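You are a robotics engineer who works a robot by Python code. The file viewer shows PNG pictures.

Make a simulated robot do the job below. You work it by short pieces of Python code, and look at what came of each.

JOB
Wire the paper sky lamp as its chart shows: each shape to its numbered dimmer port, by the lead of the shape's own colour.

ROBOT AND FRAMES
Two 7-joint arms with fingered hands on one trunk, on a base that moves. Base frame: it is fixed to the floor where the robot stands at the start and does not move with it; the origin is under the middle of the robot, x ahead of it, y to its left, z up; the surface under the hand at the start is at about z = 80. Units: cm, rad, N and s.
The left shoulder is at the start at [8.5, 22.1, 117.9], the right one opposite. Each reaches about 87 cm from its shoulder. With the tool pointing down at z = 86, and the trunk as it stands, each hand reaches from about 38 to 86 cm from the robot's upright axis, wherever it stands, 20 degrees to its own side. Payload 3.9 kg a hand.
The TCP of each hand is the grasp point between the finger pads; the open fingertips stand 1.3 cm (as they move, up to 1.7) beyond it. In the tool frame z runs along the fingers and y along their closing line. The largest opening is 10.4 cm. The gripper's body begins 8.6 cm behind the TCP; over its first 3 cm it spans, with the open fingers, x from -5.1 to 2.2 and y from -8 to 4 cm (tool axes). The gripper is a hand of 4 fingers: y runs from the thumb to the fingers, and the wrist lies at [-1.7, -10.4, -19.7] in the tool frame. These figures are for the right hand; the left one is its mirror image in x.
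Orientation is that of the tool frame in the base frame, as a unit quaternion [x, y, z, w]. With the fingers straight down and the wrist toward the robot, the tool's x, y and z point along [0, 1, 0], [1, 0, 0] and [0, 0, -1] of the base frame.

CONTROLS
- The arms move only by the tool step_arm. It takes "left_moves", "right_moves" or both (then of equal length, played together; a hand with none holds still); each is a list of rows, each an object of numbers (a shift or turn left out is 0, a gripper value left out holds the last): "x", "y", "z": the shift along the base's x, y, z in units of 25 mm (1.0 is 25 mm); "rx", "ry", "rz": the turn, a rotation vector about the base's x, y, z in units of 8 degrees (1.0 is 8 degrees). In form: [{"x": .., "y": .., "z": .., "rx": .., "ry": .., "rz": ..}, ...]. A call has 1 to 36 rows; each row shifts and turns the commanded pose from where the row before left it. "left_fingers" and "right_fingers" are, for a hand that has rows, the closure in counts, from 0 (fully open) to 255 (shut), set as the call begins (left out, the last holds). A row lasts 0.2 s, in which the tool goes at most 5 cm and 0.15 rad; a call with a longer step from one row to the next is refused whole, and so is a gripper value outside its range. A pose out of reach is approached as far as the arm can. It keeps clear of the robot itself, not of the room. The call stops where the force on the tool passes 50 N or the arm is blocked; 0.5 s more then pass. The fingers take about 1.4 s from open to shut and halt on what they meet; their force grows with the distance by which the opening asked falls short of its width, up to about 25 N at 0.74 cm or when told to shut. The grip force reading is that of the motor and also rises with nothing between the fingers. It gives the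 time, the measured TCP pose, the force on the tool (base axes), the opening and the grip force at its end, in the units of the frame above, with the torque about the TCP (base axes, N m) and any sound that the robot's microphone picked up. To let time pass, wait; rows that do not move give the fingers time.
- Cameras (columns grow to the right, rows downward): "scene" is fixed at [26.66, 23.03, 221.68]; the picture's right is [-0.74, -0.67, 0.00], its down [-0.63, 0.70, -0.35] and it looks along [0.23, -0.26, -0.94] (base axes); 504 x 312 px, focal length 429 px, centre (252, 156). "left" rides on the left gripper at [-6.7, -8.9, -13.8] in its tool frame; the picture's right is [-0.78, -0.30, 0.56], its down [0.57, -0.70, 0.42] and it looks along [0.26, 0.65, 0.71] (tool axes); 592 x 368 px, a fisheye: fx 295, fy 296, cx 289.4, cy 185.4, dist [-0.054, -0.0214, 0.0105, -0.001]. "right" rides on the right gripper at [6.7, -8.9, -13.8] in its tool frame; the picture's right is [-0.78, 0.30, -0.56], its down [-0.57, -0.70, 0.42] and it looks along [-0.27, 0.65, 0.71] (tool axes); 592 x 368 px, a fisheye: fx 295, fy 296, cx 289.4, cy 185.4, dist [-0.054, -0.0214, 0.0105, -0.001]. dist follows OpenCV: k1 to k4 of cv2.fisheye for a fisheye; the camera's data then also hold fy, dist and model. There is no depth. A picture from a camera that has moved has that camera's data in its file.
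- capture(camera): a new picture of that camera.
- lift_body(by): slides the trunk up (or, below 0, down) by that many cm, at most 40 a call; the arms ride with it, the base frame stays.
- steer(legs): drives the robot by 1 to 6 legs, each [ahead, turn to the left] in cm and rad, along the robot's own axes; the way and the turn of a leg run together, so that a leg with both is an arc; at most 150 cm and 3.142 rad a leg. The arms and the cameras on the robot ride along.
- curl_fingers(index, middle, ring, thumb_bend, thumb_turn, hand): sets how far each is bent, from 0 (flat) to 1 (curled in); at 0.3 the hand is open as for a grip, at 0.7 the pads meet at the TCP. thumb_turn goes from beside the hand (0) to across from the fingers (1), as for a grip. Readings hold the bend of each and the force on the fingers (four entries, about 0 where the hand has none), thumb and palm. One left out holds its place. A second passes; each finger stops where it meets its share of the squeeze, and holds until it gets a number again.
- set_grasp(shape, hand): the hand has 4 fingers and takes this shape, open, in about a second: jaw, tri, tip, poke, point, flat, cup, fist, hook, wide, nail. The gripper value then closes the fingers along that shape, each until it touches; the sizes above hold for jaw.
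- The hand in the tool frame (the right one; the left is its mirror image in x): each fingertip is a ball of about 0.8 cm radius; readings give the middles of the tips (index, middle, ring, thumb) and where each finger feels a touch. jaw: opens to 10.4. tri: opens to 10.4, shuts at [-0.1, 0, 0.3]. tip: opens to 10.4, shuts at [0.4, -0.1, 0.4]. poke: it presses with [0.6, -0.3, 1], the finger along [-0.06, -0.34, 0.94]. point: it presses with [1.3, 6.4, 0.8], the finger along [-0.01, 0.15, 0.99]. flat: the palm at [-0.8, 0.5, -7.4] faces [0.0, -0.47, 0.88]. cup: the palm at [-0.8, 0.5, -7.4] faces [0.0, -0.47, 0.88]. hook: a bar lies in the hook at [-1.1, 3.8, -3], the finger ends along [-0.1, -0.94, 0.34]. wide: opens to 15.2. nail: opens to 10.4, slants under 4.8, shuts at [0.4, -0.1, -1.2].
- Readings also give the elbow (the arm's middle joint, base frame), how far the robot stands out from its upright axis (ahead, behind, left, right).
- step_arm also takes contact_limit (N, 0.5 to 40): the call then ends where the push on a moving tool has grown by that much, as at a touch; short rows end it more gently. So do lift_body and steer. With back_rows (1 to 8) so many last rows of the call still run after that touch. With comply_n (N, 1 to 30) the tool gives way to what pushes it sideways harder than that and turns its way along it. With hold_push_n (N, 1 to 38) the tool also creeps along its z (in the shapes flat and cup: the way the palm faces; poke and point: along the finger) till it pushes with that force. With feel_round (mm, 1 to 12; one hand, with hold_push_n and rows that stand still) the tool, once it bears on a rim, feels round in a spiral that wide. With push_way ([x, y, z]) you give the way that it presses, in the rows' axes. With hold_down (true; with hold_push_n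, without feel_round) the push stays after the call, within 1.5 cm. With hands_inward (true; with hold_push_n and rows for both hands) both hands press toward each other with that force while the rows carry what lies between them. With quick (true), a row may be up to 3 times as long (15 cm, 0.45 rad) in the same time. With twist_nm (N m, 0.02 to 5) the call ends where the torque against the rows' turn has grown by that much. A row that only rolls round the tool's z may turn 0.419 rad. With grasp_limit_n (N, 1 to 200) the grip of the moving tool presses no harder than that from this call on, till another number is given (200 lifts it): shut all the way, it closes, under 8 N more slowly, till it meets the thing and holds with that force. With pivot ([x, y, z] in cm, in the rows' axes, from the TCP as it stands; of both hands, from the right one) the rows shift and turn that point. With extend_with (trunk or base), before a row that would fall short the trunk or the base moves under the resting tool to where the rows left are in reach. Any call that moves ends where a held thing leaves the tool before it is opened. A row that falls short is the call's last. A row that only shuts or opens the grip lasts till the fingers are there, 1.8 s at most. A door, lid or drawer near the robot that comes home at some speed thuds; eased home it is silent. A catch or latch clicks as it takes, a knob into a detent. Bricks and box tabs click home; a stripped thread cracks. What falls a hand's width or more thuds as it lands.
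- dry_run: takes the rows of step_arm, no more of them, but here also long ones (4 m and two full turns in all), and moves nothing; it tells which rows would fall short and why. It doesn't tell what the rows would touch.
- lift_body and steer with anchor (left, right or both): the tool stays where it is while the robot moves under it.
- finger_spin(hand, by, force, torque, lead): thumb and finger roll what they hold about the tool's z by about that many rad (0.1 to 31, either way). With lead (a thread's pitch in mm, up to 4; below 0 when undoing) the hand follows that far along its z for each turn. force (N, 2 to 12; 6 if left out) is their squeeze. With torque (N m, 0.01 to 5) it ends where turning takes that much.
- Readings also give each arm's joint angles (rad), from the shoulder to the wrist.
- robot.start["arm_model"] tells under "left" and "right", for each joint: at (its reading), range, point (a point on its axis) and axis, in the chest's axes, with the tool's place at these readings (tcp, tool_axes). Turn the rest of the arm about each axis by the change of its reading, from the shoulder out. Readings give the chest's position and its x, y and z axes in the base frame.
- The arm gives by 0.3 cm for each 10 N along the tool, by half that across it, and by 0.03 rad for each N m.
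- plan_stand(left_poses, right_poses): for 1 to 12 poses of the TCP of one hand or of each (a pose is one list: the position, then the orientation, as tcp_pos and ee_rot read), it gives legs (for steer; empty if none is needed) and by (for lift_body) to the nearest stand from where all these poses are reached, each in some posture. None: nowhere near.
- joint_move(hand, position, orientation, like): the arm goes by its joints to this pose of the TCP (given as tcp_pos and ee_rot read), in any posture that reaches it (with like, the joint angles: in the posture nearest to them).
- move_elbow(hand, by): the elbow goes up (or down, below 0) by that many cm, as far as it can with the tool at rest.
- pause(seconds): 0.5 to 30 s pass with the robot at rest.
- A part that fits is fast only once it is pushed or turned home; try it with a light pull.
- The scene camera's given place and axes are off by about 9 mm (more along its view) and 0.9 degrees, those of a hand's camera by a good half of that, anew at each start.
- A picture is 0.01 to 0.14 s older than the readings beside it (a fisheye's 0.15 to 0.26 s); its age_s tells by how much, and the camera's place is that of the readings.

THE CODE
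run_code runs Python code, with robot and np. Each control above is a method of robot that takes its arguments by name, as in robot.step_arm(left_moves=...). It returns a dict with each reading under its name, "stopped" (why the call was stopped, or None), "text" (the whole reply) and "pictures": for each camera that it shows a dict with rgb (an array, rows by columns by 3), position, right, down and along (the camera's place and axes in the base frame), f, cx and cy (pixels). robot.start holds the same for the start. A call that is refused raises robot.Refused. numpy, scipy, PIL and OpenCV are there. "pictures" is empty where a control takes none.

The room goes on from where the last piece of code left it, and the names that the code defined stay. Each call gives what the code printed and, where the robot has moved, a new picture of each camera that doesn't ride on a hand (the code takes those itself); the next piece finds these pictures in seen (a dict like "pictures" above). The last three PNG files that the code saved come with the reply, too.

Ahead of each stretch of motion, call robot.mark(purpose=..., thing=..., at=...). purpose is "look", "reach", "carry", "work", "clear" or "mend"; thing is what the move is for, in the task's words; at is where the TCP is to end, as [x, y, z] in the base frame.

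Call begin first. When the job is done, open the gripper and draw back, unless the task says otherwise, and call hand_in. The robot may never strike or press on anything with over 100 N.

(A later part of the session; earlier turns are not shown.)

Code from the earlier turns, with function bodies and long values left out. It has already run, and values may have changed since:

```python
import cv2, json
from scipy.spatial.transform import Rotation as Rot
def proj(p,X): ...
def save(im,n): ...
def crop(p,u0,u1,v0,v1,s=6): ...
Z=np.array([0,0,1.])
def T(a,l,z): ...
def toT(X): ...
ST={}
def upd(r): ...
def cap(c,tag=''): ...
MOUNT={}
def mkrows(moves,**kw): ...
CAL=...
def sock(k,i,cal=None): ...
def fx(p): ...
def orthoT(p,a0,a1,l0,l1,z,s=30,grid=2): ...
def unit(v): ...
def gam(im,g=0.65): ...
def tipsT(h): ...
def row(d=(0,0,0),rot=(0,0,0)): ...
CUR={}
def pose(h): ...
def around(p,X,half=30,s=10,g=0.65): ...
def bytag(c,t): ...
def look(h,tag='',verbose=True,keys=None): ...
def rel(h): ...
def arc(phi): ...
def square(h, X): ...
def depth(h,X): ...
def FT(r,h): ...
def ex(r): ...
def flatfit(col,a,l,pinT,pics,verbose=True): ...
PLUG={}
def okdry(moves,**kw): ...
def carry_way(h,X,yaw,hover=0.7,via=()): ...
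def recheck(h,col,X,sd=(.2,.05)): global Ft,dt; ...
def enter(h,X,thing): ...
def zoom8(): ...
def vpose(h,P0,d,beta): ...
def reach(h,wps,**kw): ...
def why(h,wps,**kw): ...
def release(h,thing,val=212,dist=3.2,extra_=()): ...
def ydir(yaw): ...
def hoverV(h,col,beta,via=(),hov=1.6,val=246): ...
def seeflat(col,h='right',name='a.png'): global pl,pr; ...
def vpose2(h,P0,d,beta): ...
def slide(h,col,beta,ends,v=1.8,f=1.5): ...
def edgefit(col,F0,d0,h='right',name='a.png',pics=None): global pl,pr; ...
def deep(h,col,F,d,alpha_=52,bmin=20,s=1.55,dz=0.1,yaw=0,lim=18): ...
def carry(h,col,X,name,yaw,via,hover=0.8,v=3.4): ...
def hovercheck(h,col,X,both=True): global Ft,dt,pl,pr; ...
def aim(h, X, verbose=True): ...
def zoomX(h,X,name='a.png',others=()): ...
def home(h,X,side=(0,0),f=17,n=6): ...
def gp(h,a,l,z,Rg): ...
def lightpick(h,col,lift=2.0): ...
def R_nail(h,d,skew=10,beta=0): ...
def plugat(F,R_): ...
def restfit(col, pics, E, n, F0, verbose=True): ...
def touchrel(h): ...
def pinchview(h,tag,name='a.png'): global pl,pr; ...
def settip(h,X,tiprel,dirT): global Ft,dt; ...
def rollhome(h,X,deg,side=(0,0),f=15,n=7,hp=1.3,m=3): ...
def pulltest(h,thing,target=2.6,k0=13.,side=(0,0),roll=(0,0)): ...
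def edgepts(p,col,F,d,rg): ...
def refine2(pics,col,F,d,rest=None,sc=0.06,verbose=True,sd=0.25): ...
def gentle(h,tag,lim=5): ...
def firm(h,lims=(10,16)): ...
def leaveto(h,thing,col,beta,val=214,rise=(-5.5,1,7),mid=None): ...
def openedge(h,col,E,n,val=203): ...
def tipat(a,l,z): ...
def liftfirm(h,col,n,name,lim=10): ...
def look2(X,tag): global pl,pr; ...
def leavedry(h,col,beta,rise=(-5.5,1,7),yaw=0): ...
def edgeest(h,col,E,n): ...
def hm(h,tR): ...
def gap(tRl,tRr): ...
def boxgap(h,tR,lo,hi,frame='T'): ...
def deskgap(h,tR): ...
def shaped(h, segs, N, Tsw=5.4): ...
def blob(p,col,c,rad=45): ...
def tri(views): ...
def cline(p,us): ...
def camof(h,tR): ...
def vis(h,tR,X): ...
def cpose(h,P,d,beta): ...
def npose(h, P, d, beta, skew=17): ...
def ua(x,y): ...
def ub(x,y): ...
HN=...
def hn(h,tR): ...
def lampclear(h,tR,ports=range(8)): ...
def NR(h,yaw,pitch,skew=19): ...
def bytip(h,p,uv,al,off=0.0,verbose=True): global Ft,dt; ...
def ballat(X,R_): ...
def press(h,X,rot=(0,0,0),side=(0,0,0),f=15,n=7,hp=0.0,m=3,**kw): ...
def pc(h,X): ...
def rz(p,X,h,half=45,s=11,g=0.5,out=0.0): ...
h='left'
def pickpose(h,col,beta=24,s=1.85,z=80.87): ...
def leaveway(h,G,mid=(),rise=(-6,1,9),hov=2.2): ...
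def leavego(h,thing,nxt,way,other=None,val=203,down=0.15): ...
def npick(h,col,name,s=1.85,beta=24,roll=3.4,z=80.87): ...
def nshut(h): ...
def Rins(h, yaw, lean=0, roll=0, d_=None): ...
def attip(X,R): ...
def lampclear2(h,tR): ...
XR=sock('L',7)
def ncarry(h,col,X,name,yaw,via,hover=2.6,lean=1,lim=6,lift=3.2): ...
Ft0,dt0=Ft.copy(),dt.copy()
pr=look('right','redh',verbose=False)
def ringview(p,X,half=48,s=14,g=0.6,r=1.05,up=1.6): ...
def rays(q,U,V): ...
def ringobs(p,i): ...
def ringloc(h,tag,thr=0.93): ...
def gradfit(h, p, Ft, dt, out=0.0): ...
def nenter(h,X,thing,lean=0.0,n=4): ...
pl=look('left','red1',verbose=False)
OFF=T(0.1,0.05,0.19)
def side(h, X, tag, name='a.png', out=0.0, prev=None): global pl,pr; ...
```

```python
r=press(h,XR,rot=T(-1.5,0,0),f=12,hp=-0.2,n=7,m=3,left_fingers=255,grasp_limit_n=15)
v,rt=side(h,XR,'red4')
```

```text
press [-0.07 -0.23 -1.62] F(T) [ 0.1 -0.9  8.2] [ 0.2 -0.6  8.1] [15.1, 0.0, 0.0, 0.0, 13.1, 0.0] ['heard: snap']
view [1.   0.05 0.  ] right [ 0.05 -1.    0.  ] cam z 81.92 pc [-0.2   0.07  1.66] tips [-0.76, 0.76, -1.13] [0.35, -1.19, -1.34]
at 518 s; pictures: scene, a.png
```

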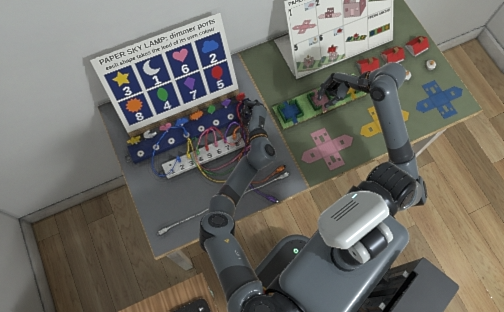

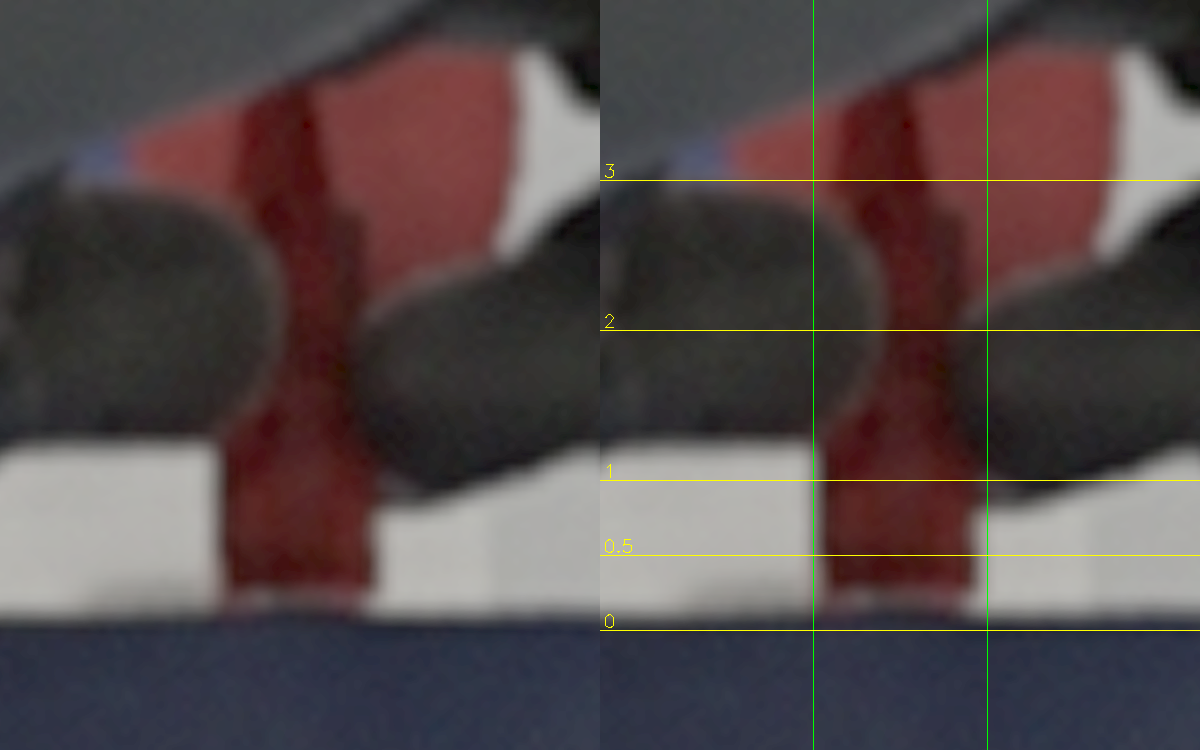

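```python
print(toT(np.array(ST['left_wrist_torque'])).round(2),toT(np.array(ST['left_wrist_force'])).round(1))
v,rt=side(h,XR,'red5')
pr=look('right','red5',verbose=False); q=fx(pl); a,o,s=around(pr,q['position'],28,16,0.7); b=a.copy()
Rc=np.c_[q['right'],q['down'],q['along']]
import itertools
def box(im,p,c,Rc,lo,hi,s,o,col=(0,255,0)):
    V=np.array(list(itertools.product(*zip(lo,hi))))
    for i in range(8):
        for j in range(i):
            if (V[i]!=V[j]).sum()==1: cv2.polylines(im,[np.round(((proj(fx(p),c+V[[i,j]]@Rc.T)-o+.5)*s-.5)*16).astype(np.int32)],False,col,1,cv2.LINE_AA,4)
    return (c+V@Rc.T)[:,2].min()
print(box(b,pr,q['position'],Rc,(-1.3,-1.3,-2.4),(1.3,1.3,-0.2),s,o))
save(np.concatenate([a,b],1),'b.png')
```

```text
[-0.02  0.07  0.04] [ 0.2 -0.6  8.1]
view [1.   0.05 0.  ] right [ 0.05 -1.    0.  ] cam z 81.92 pc [-0.2   0.07  1.66] tips [-0.76, 0.76, -1.13] [0.35, -1.19, -1.34]
80.26258150261224
at 518 s; pictures: a.png, b.png
```

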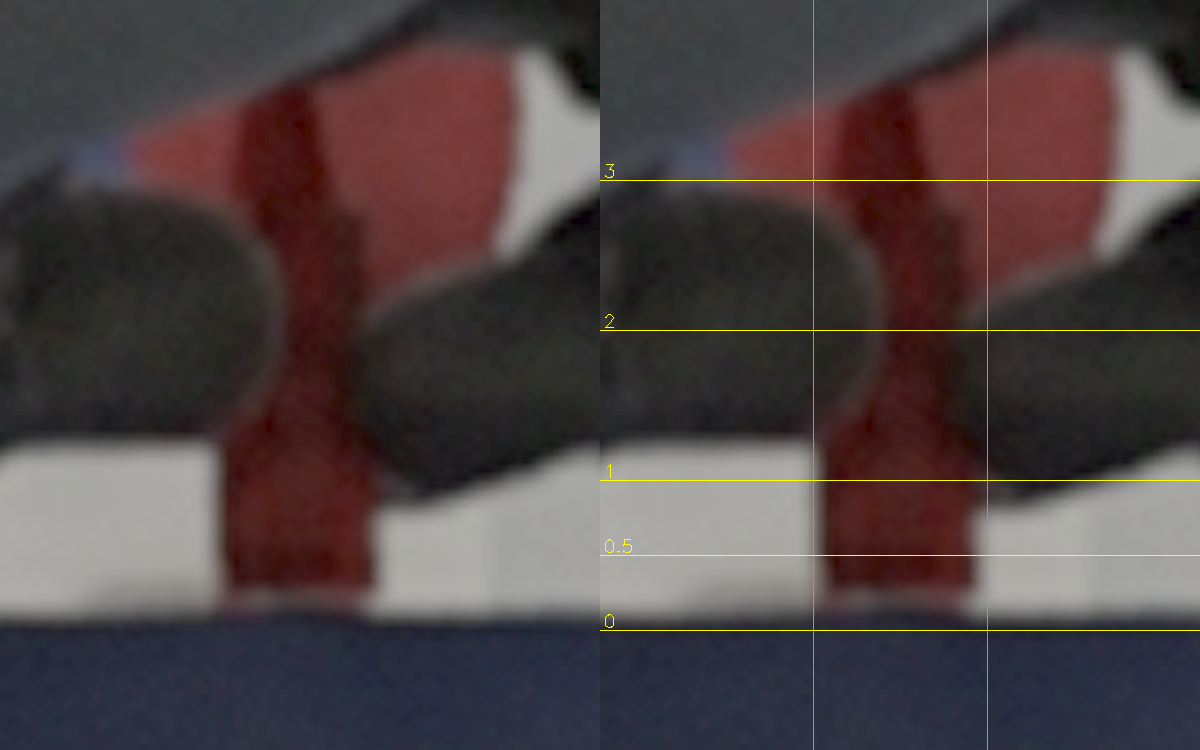

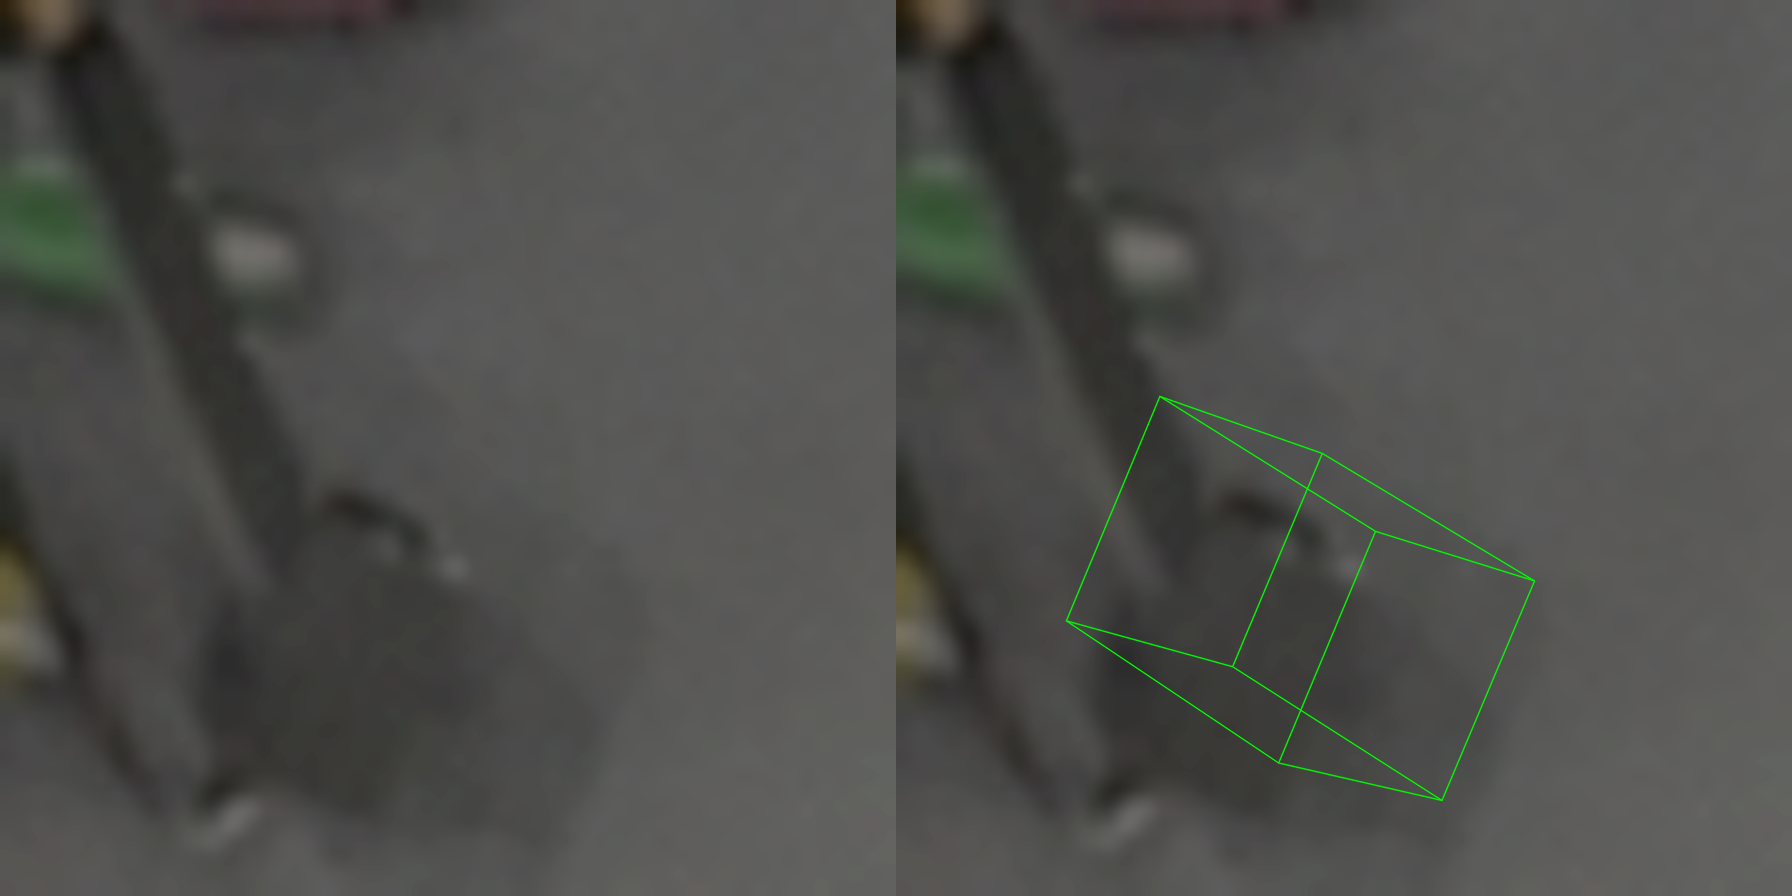

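```python
r=press(h,XR,rot=T(0,1.5,0),f=13,hp=1.7,n=6,m=2)
print(toT(np.array(ST['left_wrist_torque'])).round(2))
v,rt=side(h,XR,'red6')
```

```text
press [-0.21 -0.23 -1.7 ] F(T) [ 0.1 -1.  12.4] [-0.2  0.2 12.6] [15.6, 0.1, 0.0, 0.0, 14.8, 0.1] []
[-0.03  0.1   0.  ]
view [1.   0.05 0.  ] right [ 0.05 -1.    0.  ] cam z 82.22 pc [-0.27  0.09  1.58] tips [-0.76, 0.76, -1.13] [0.35, -1.19, -1.34]
at 520 s; pictures: scene, a.png
```

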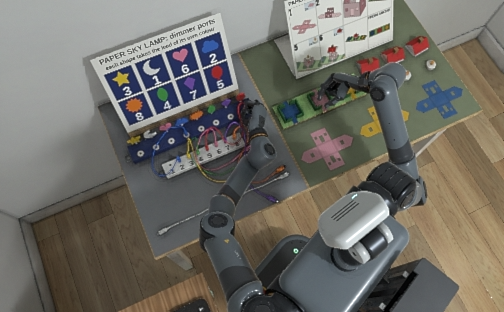

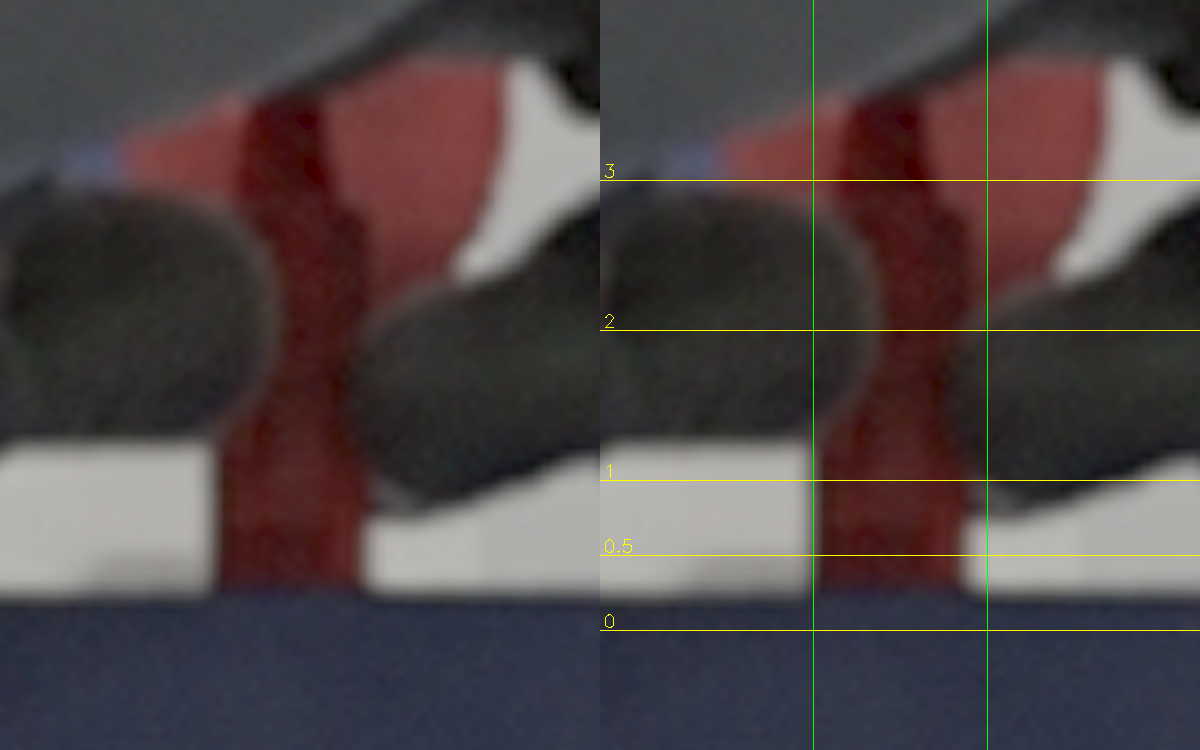

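```python
def npull(h,thing,target=2.6):
    t,R=pose(h); robot.mark(purpose='work',thing=thing+' (light pull)',at=(t+T(0,0,0.4)).round(1).tolist())
    tot=0; F=ST[h+'_wrist_force'][2]; sd=np.zeros(2)
    for it in range(3):
        d=(max(F,1)+1.0)/15.5 if it==0 else np.clip((F+target)/17.,0.07,0.3)
        n=3 if d>0.4 else (2 if d>0.15 else 1)
        r=upd(robot.step_arm(**{h+'_moves':[row(T(*(sd/n),d/n))]*n+[row()]*3})); tot+=d
        m=toT(np.array(r[h+'_mean force'])); F=m[2]; sd=np.clip(m[:2]/30,-0.08,0.08)*(abs(m[:2])>0.9)
        print('up %.2f'%tot,m.round(1),'now',toT(np.array(r[h+'_wrist_force'])).round(1),'z',r[h+'_tcp_pos'][2],[e for e in ex(r) if 'stops so far' not in e])
        if F<-target+0.6: break
    return F
F=npull(h,'red lead plug in the balloon socket')
v,rt=side(h,XR,'red7')
```

```text
up 0.88 [-0.9 -1.4 -3. ] now [-0.8 -0.9 -3.6] z 84.39 []
view [1.   0.04 0.  ] right [ 0.04 -1.    0.  ] cam z 82.48 pc [-0.23  0.09  1.6 ] tips [-0.76, 0.76, -1.13] [0.15, -1.27, -1.25]
at 521 s; pictures: scene, a.png
```

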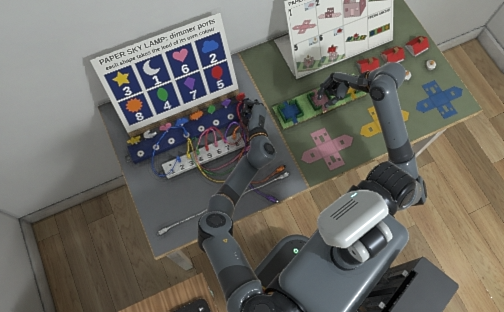

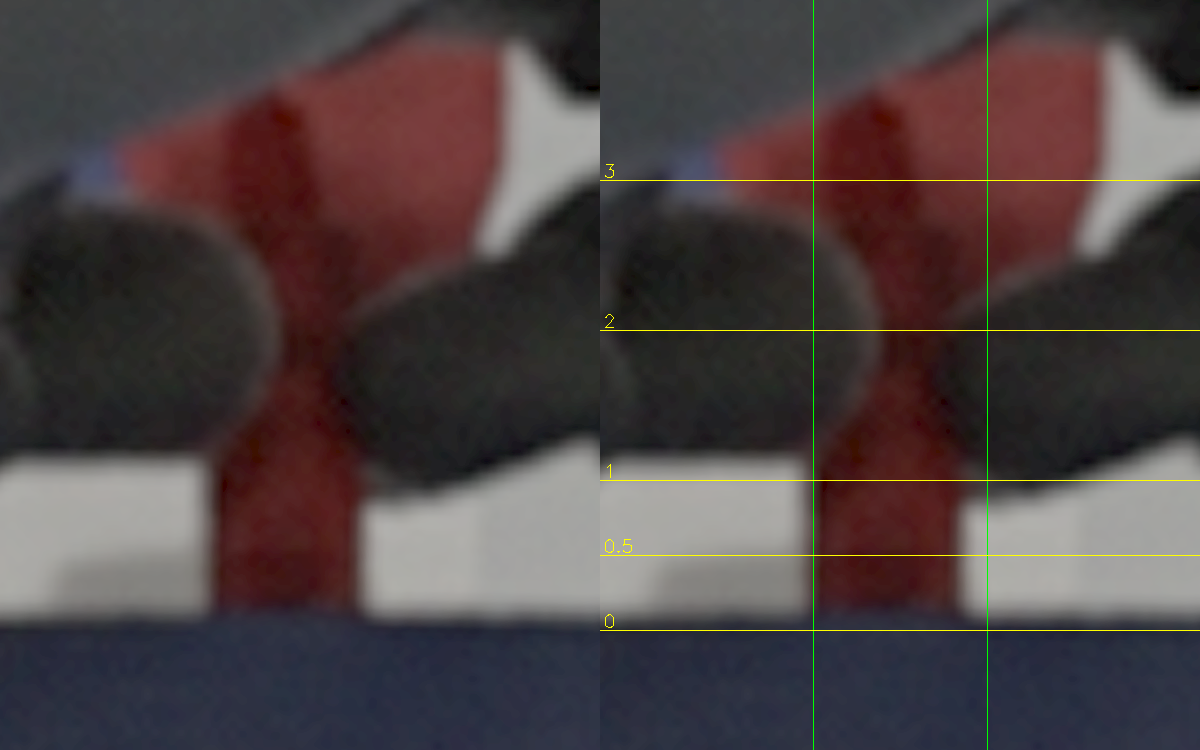

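```python
LAMPP=[3,7]
q=bytag('right','redh'); q0=bytag('right','redf'); pr=look('right','red7',verbose=False); ps=cap('scene','s3')
PLUG['purple']=flatfit('purple',46.4,9,(-0.75,-0.65),[q0,pr]); c,d=PLUG['purple']
a=orthoT(ps,42,70,-4,26,80.5,s=30); b=orthoT(q0,42,70,-4,26,80.5,s=30)
G=pickpose(h,'purple',beta=21.5,s=1.95); P=hn(h,G)
for im in (a,b):
    for i in (0,1,6,9,10,12,13): cv2.circle(im,(int((26-P[i,1])*30),int((70-P[i,0])*30)),int(HN[i,3]*30),(255,255,255),1)
save(np.concatenate([gam(a,0.7),gam(b,0.7)],1),'a.png')
wl=leaveway(h,G,rise=(-7,0,8),mid=[(T(60,5,94),0.55)]); print(why(h,wl))
for w in wl: print(toT(w[0]).round(1),(hn(h,w)[:,2]-HN[:,3]).min().round(1),hn(h,w)[19].round(1),gap(w,pose('right')))
XP=sock('L',6); Ft,dt=Ft0,dt0
for yaw in (-20,-10,0,10,20,30,40):
    Rr=Rins(h,yaw,7); G_=attip(XP-1.35*Z,Rr); print(yaw,lampclear2(h,G_))
```

```text
purple centre [46.31  9.01 80.68] dir [-0.773 -0.634  0.   ] cost -26.2
(18, 'every row is in reach')
[77.5  3.4 86.8] 82.7 [59.9  2.6 84.7] (np.float64(14.6), 14, 0)
[72.7  4.2 92.6] 91.3 [55.   3.1 93.3] (np.float64(12.8), 3, 0)
[60.  5. 94.] 94.3 [ 45.5   4.4 104.2] (np.float64(15.1), 2, 0)
[46.9 10.3 87.7] 88.3 [ 39.6  13.  103.6] (np.float64(25.5), 2, 10)
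[46.9  9.3 81.7] 82.3 [40.2 12.3 97.9] (np.float64(26.9), 3, 10)
-20 ('plugs', (1.5, 8, 16), 'shapes', (1.6, 12), 'cam', [66.9, 20.6, 84.0], 'lampplugs', (1.7, 7, 1), 'box', -0.2)
-10 ('plugs', (1.1, 7, 15), 'shapes', (1.8, 12), 'cam', [65.1, 18.4, 84.0], 'lampplugs', (1.3, 7, 1), 'box', 1.0)
0 ('plugs', (0.8, 8, 15), 'shapes', (1.5, 10), 'cam', [63.8, 15.9, 84.0], 'lampplugs', (0.5, 7, 2), 'box', 2.2)
10 ('plugs', (0.2, 8, 15), 'shapes', (1.3, 10), 'cam', [62.9, 13.2, 84.0], 'lampplugs', (-0.3, 7, 2), 'box', 2.8)
20 ('plugs', (0.2, 8, 15), 'shapes', (1.0, 10), 'cam', [62.4, 10.4, 84.0], 'lampplugs', (-1.1, 7, 2), 'box', 2.6)
30 ('plugs', (0.8, 8, 15), 'shapes', (0.8, 10), 'cam', [62.5, 7.6, 84.0], 'lampplugs', (-0.5, 7, 2), 'box', 2.4)
40 ('plugs', (1.0, 8, 14), 'shapes', (0.0, 2), 'cam', [63.1, 4.8, 84.0], 'lampplugs', (0.4, 7, 2), 'box', 2.4)
at 521 s; pictures: scene, a.png
```

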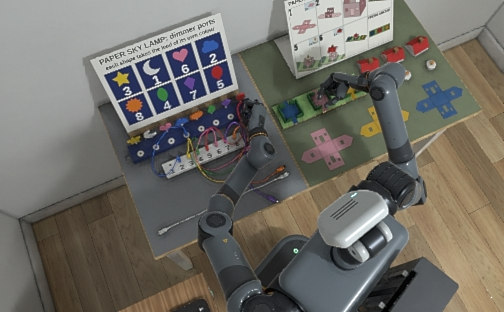

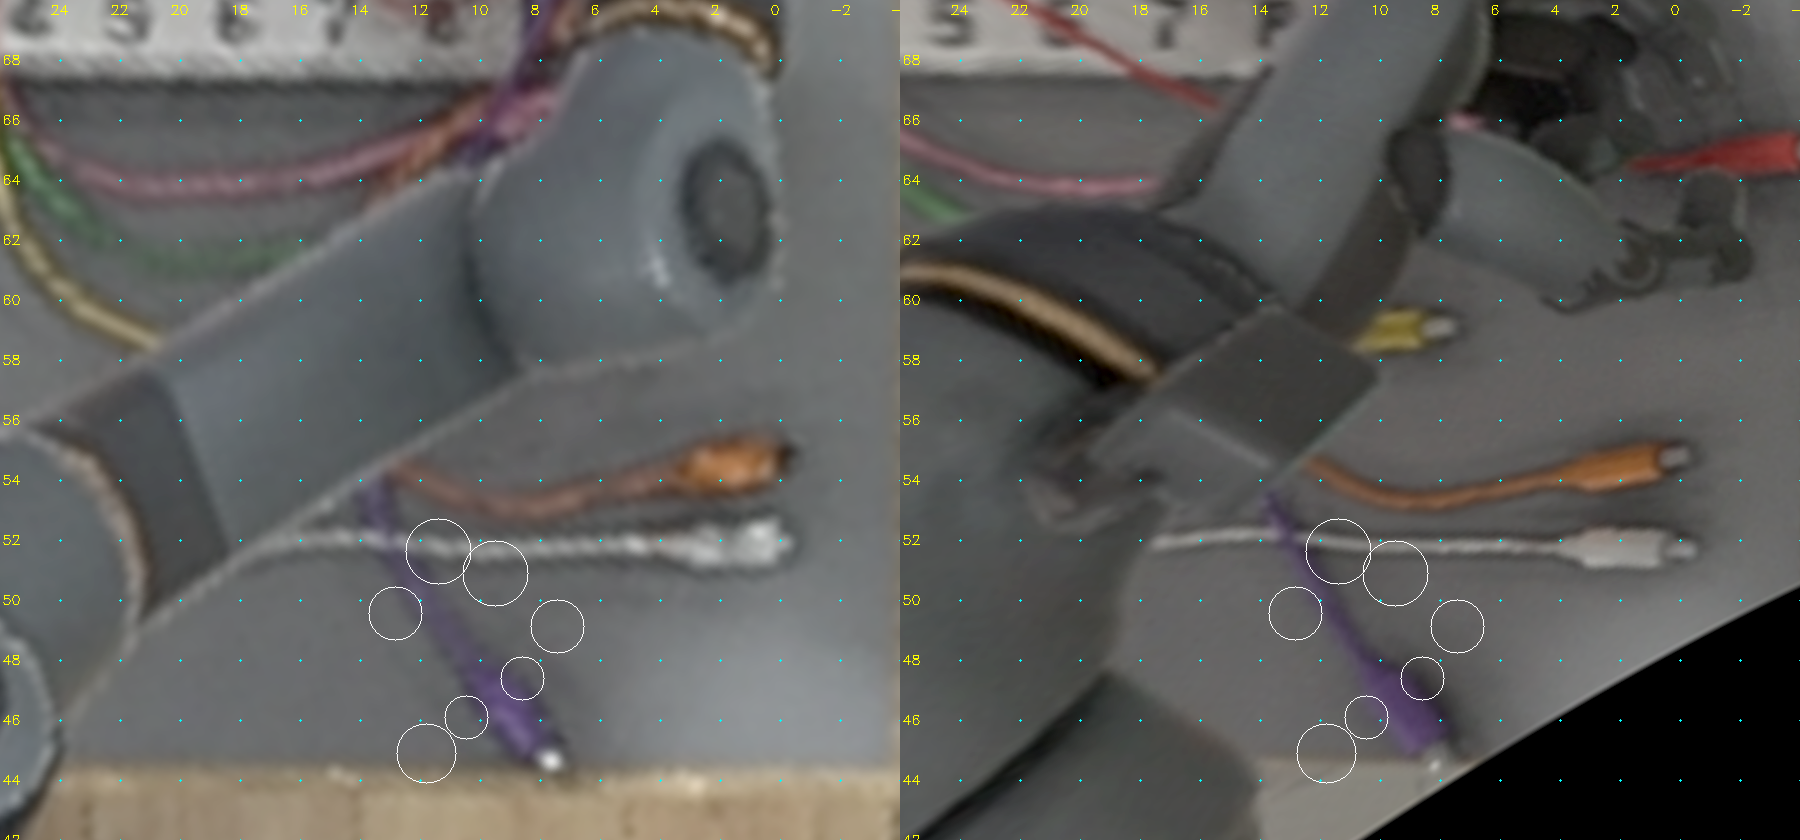

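```python
r=leavego(h,'red lead plug','purple lead plug',wl,down=0.2)
seeflat('purple',h,'a.png')
save(cv2.resize(gam(pr['rgb']),None,fx=2.5,fy=2.5,interpolation=cv2.INTER_CUBIC),'r.png')
print(len(pl['ob']),len(pr['ob']),tipsT(h).round(2),ST['left_elbow'])
```

```text
release 2.21 ('F', [0.4, -0.0, 0.0], 'mean', None) ['stops so far: 1']
rows 18 5 ('F', [0.1, -0.1, -0.4], 'mean', [0.1, 0.1, -0.1]) ['stops so far: 1'] err [-0.1  -0.03 -0.26]
purple centre [46.13  8.94 80.68] dir [-0.776 -0.63   0.   ] cost -24.1
3 5 [[47.98  7.78 82.7 ]
 [48.28 11.37 85.39]
 [49.15 13.23 85.46]
 [45.52 10.71 82.9 ]] [45.03, 36.46, 105.89]
at 526 s; pictures: scene, a.png, r.png
```

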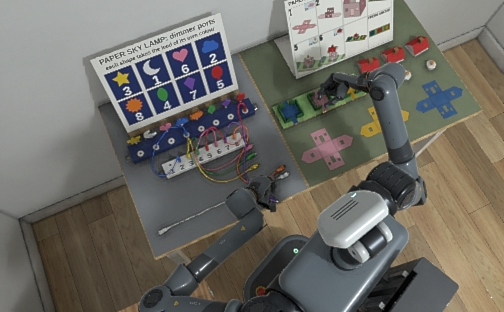

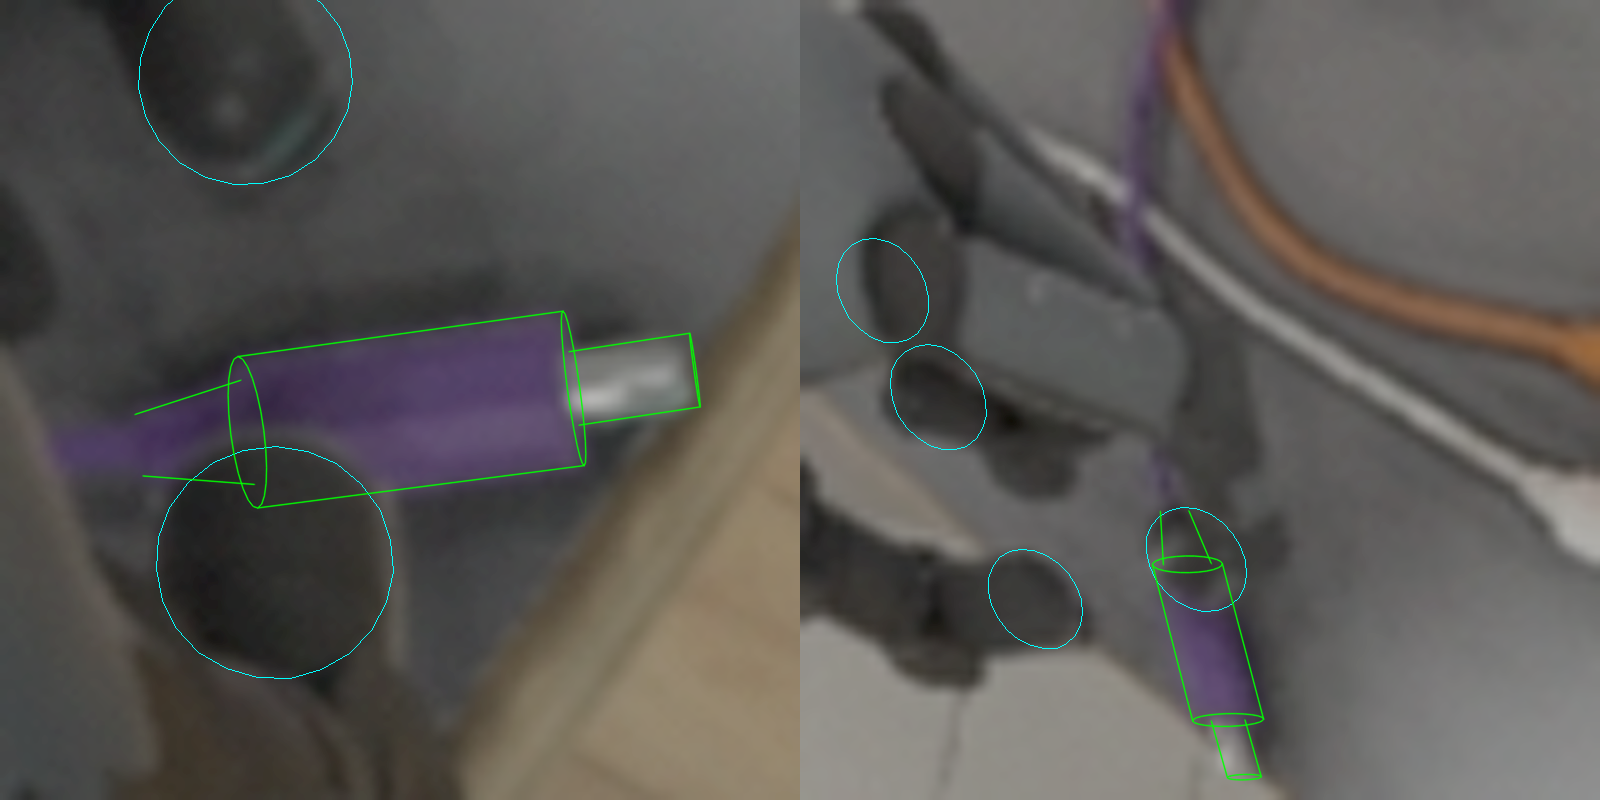

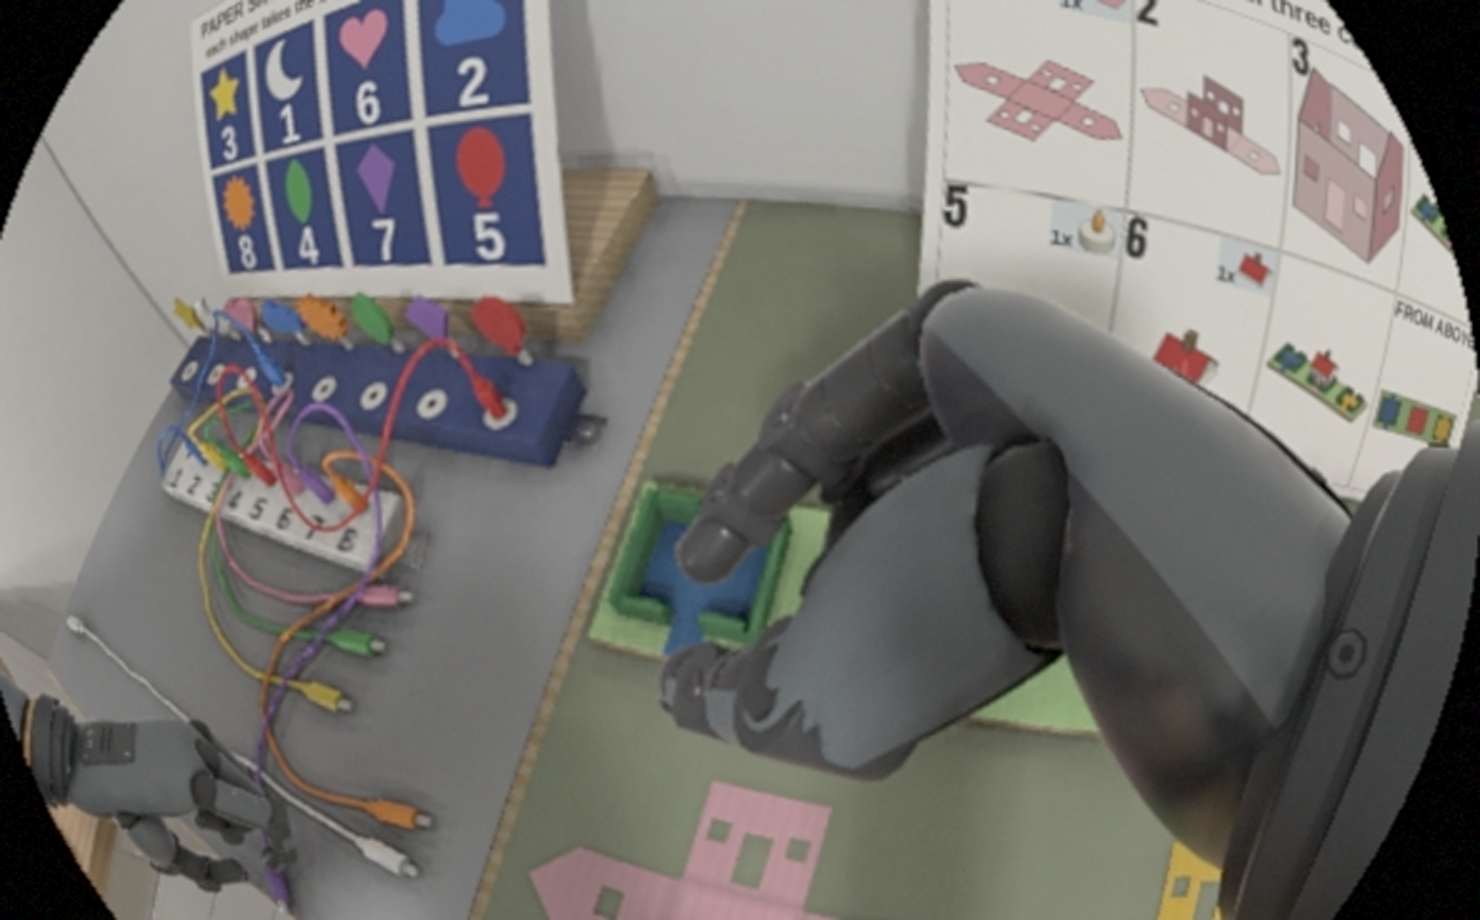

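```python
save(gam(crop(pr,70,190,140,330,8),0.7),'a.png')
save(cv2.resize(gam(pl['rgb']),None,fx=3,fy=3,interpolation=cv2.INTER_CUBIC),'l.png')
q=bytag('right','redh'); save(gam(crop(q,85,175,215,325,12),0.7),'b.png')
```

```text
at 526 s; pictures: a.png, l.png, b.png
```

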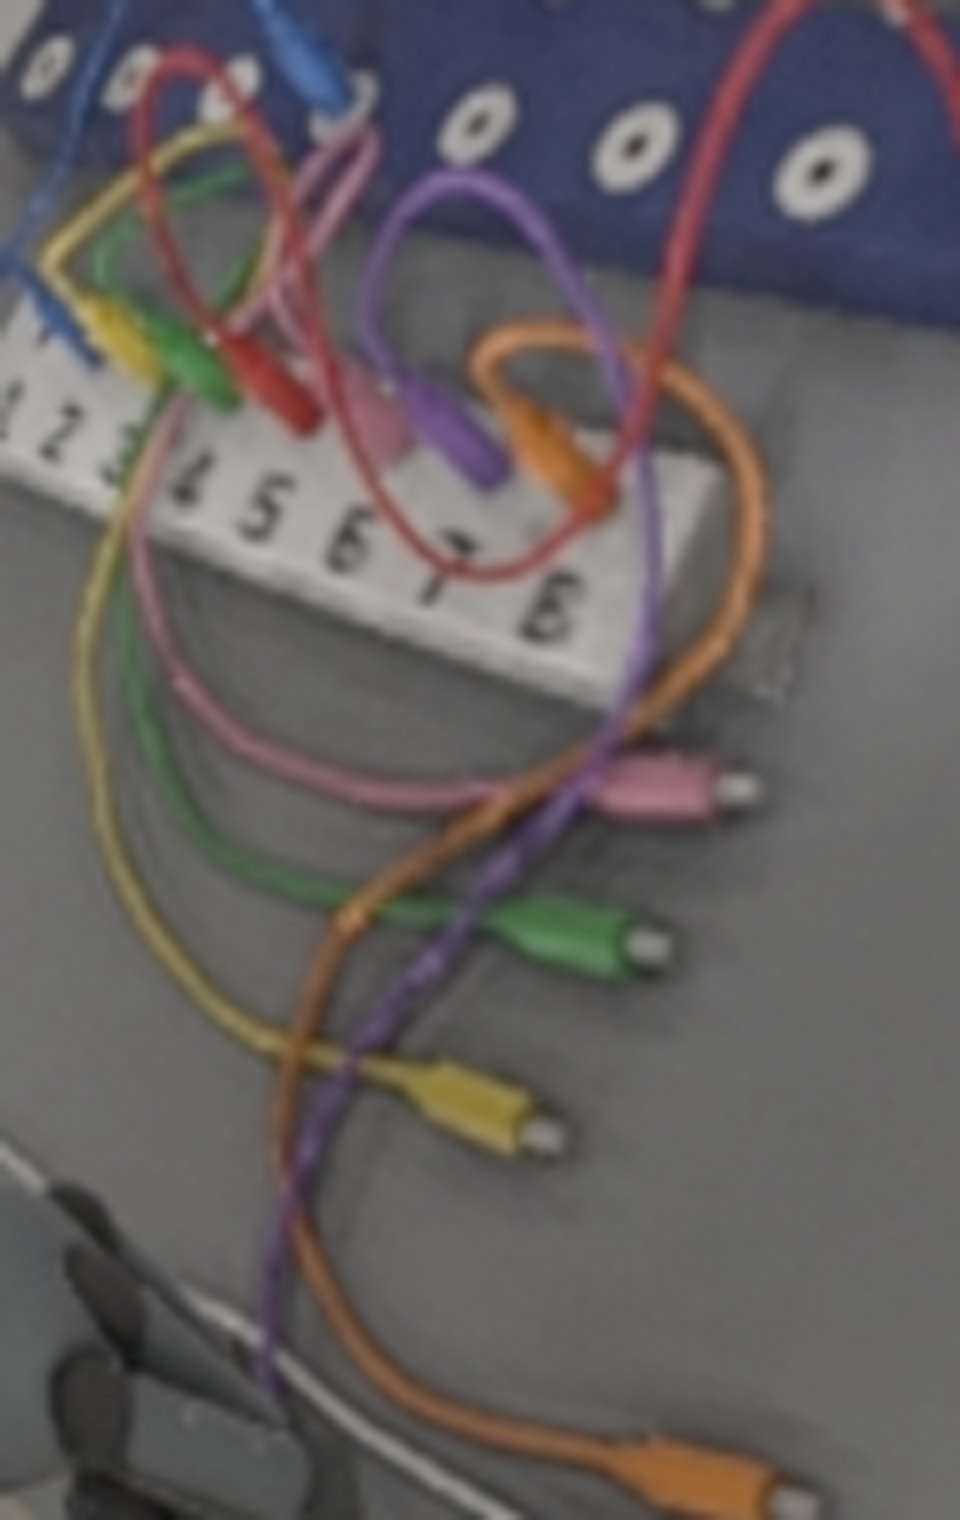

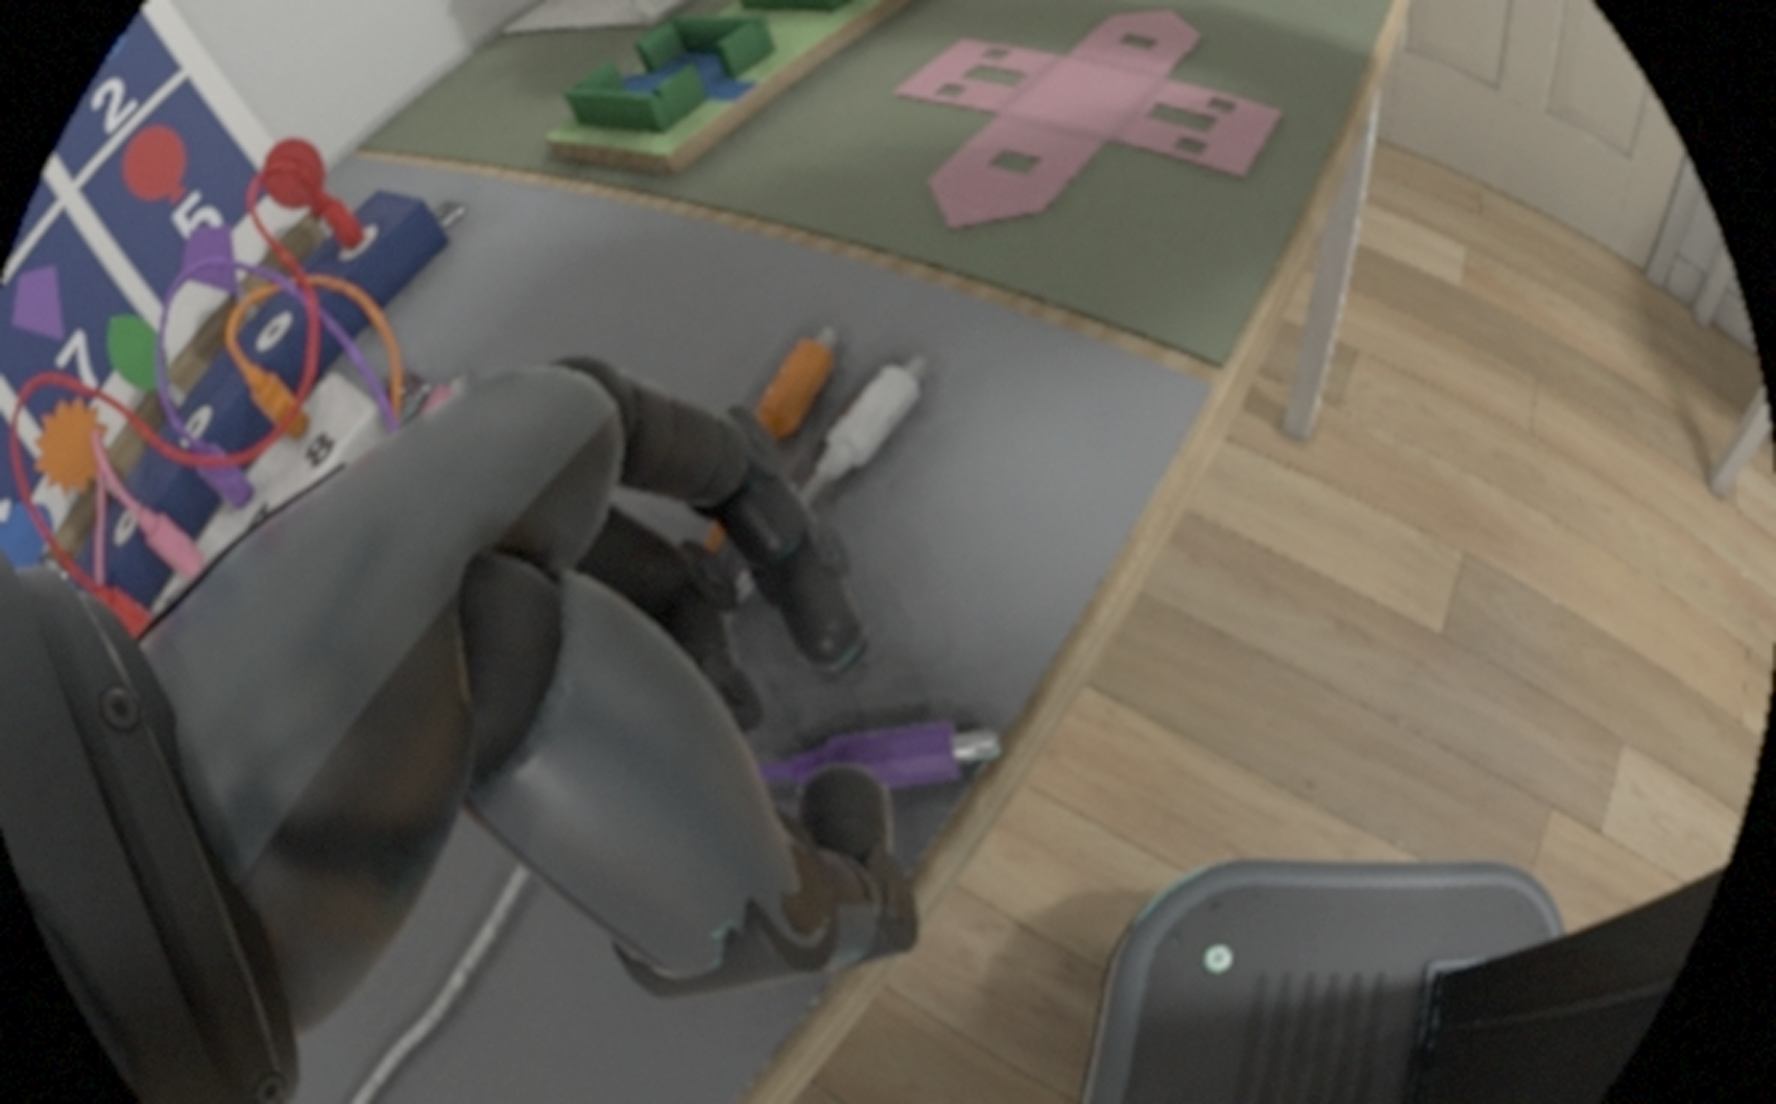

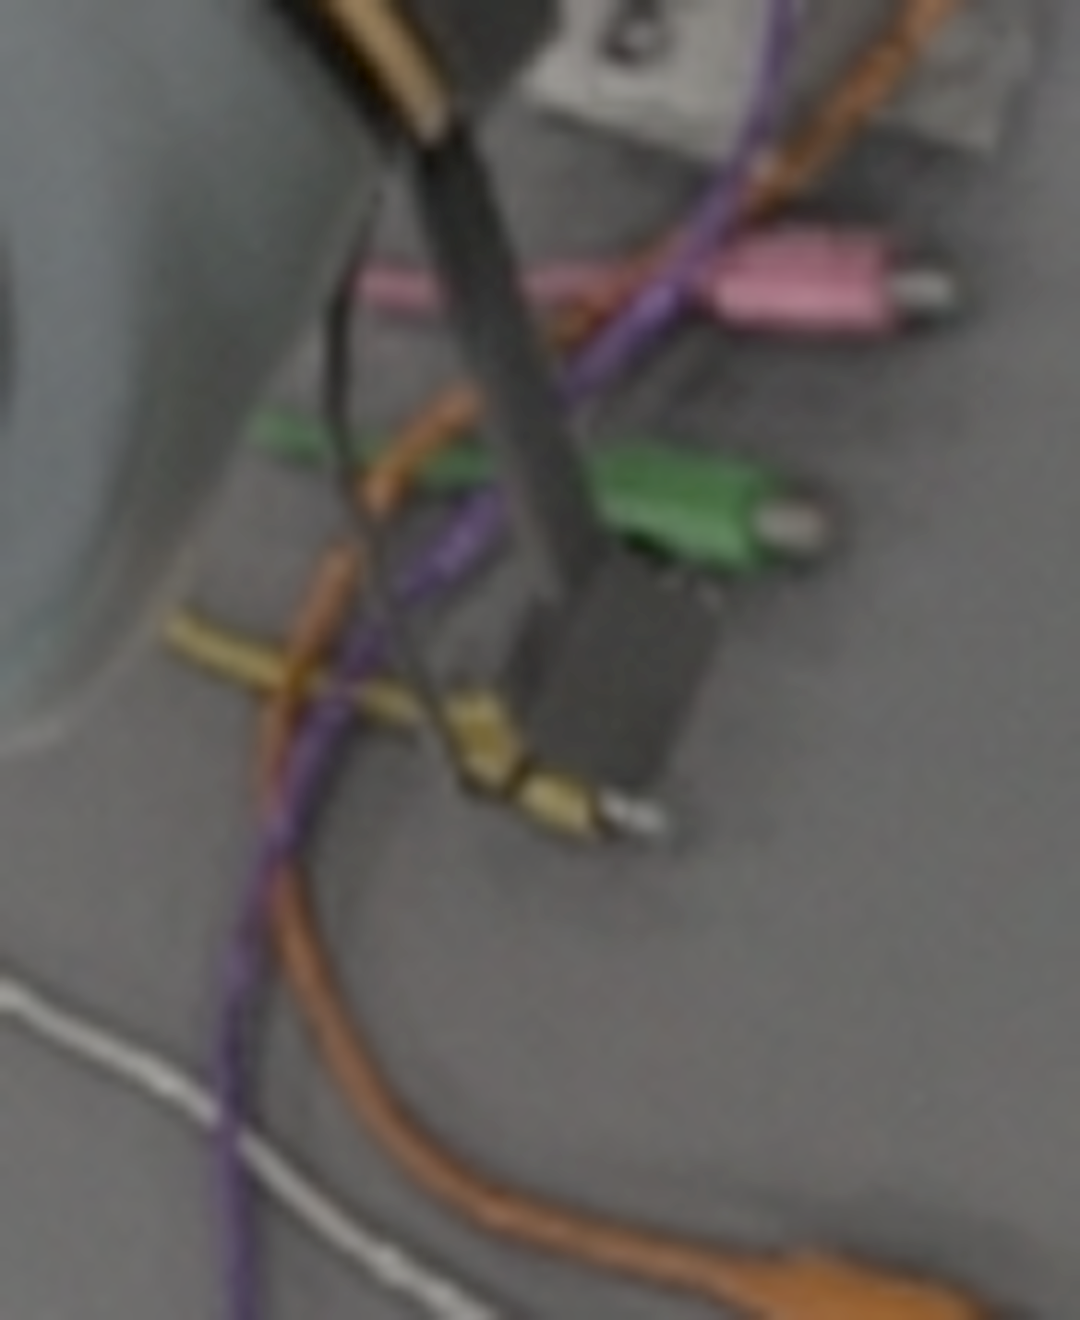

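```python
r=npick(h,'purple','kite',s=1.9,beta=22)
tp=tipsT(h)
if max(tp[0,2],tp[3,2])<81.15:
    r=nshut(h)
pinchview(h,'purp')
def inflat(h,col):
    global Ft,dt,Ft0,dt0
    c,d=PLUG[col]; cT=toT(c); PLUG[col]=flatfit(col,cT[0],cT[1],toT(d)[:2],[pl if h=='left' else pr]); c,d=PLUG[col]
    t,R=pose(h); Ft,dt=R.T@(c+1.3*d-t),R.T@d; Ft0,dt0=Ft.copy(),dt.copy(); print(Ft.round(2),dt.round(3)); rel(h)
inflat(h,'purple')
```

```text
tips at goal [[47.96  7.73 80.88]
 [45.5  10.66 80.84]]
left rows 4 err [ 0.09  0.25 -0.03] rot 0.007 w 2.21 ff [0.1, 0.0, 0.1, 0.1, 0.0, 0.1] F [-1.1, 0.4, 0.2]
   >> ['stops so far: 1']
stand [[47.95  7.84 80.92]
 [45.41 10.59 80.95]] ('F', [-0.2, 0.4, 3.7], 'mean', [-0.1, 0.4, 1.0]) [0.1, 0.1, 0.0, 0.0, 3.3, 0.0] [None, None, None, [0.42, -1.25, -0.6]]
shut [[47.22  8.57 81.01]
 [45.74 10.46 80.92]] ('F', [-0.3, 0.5, 4.1], 'mean', [-0.5, 0.3, 2.3]) [3.4, 0.1, 0.0, 0.0, 6.4, 0.0] [[-0.85, 0.75, -1.23], [1.19, -0.28, -5.41], [3.04, -0.53, -6.11], [-0.12, -1.54, -1.3]] [[-0.59, 0.21, -1.09], None, None, [0.04, -0.81, -0.82]] ['stops so far: 1']
purple centre [46.2   9.07 80.68] dir [-0.771 -0.637  0.   ] cost -12.9
[-1.95 -0.8  -0.38] [-0.887 -0.269  0.375]
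pinch behind front 1.74, axis offset along closing 0.05, outward 0.24, angle to closing 1.4, alpha 68.0
at 530 s; pictures: scene, a.png
```

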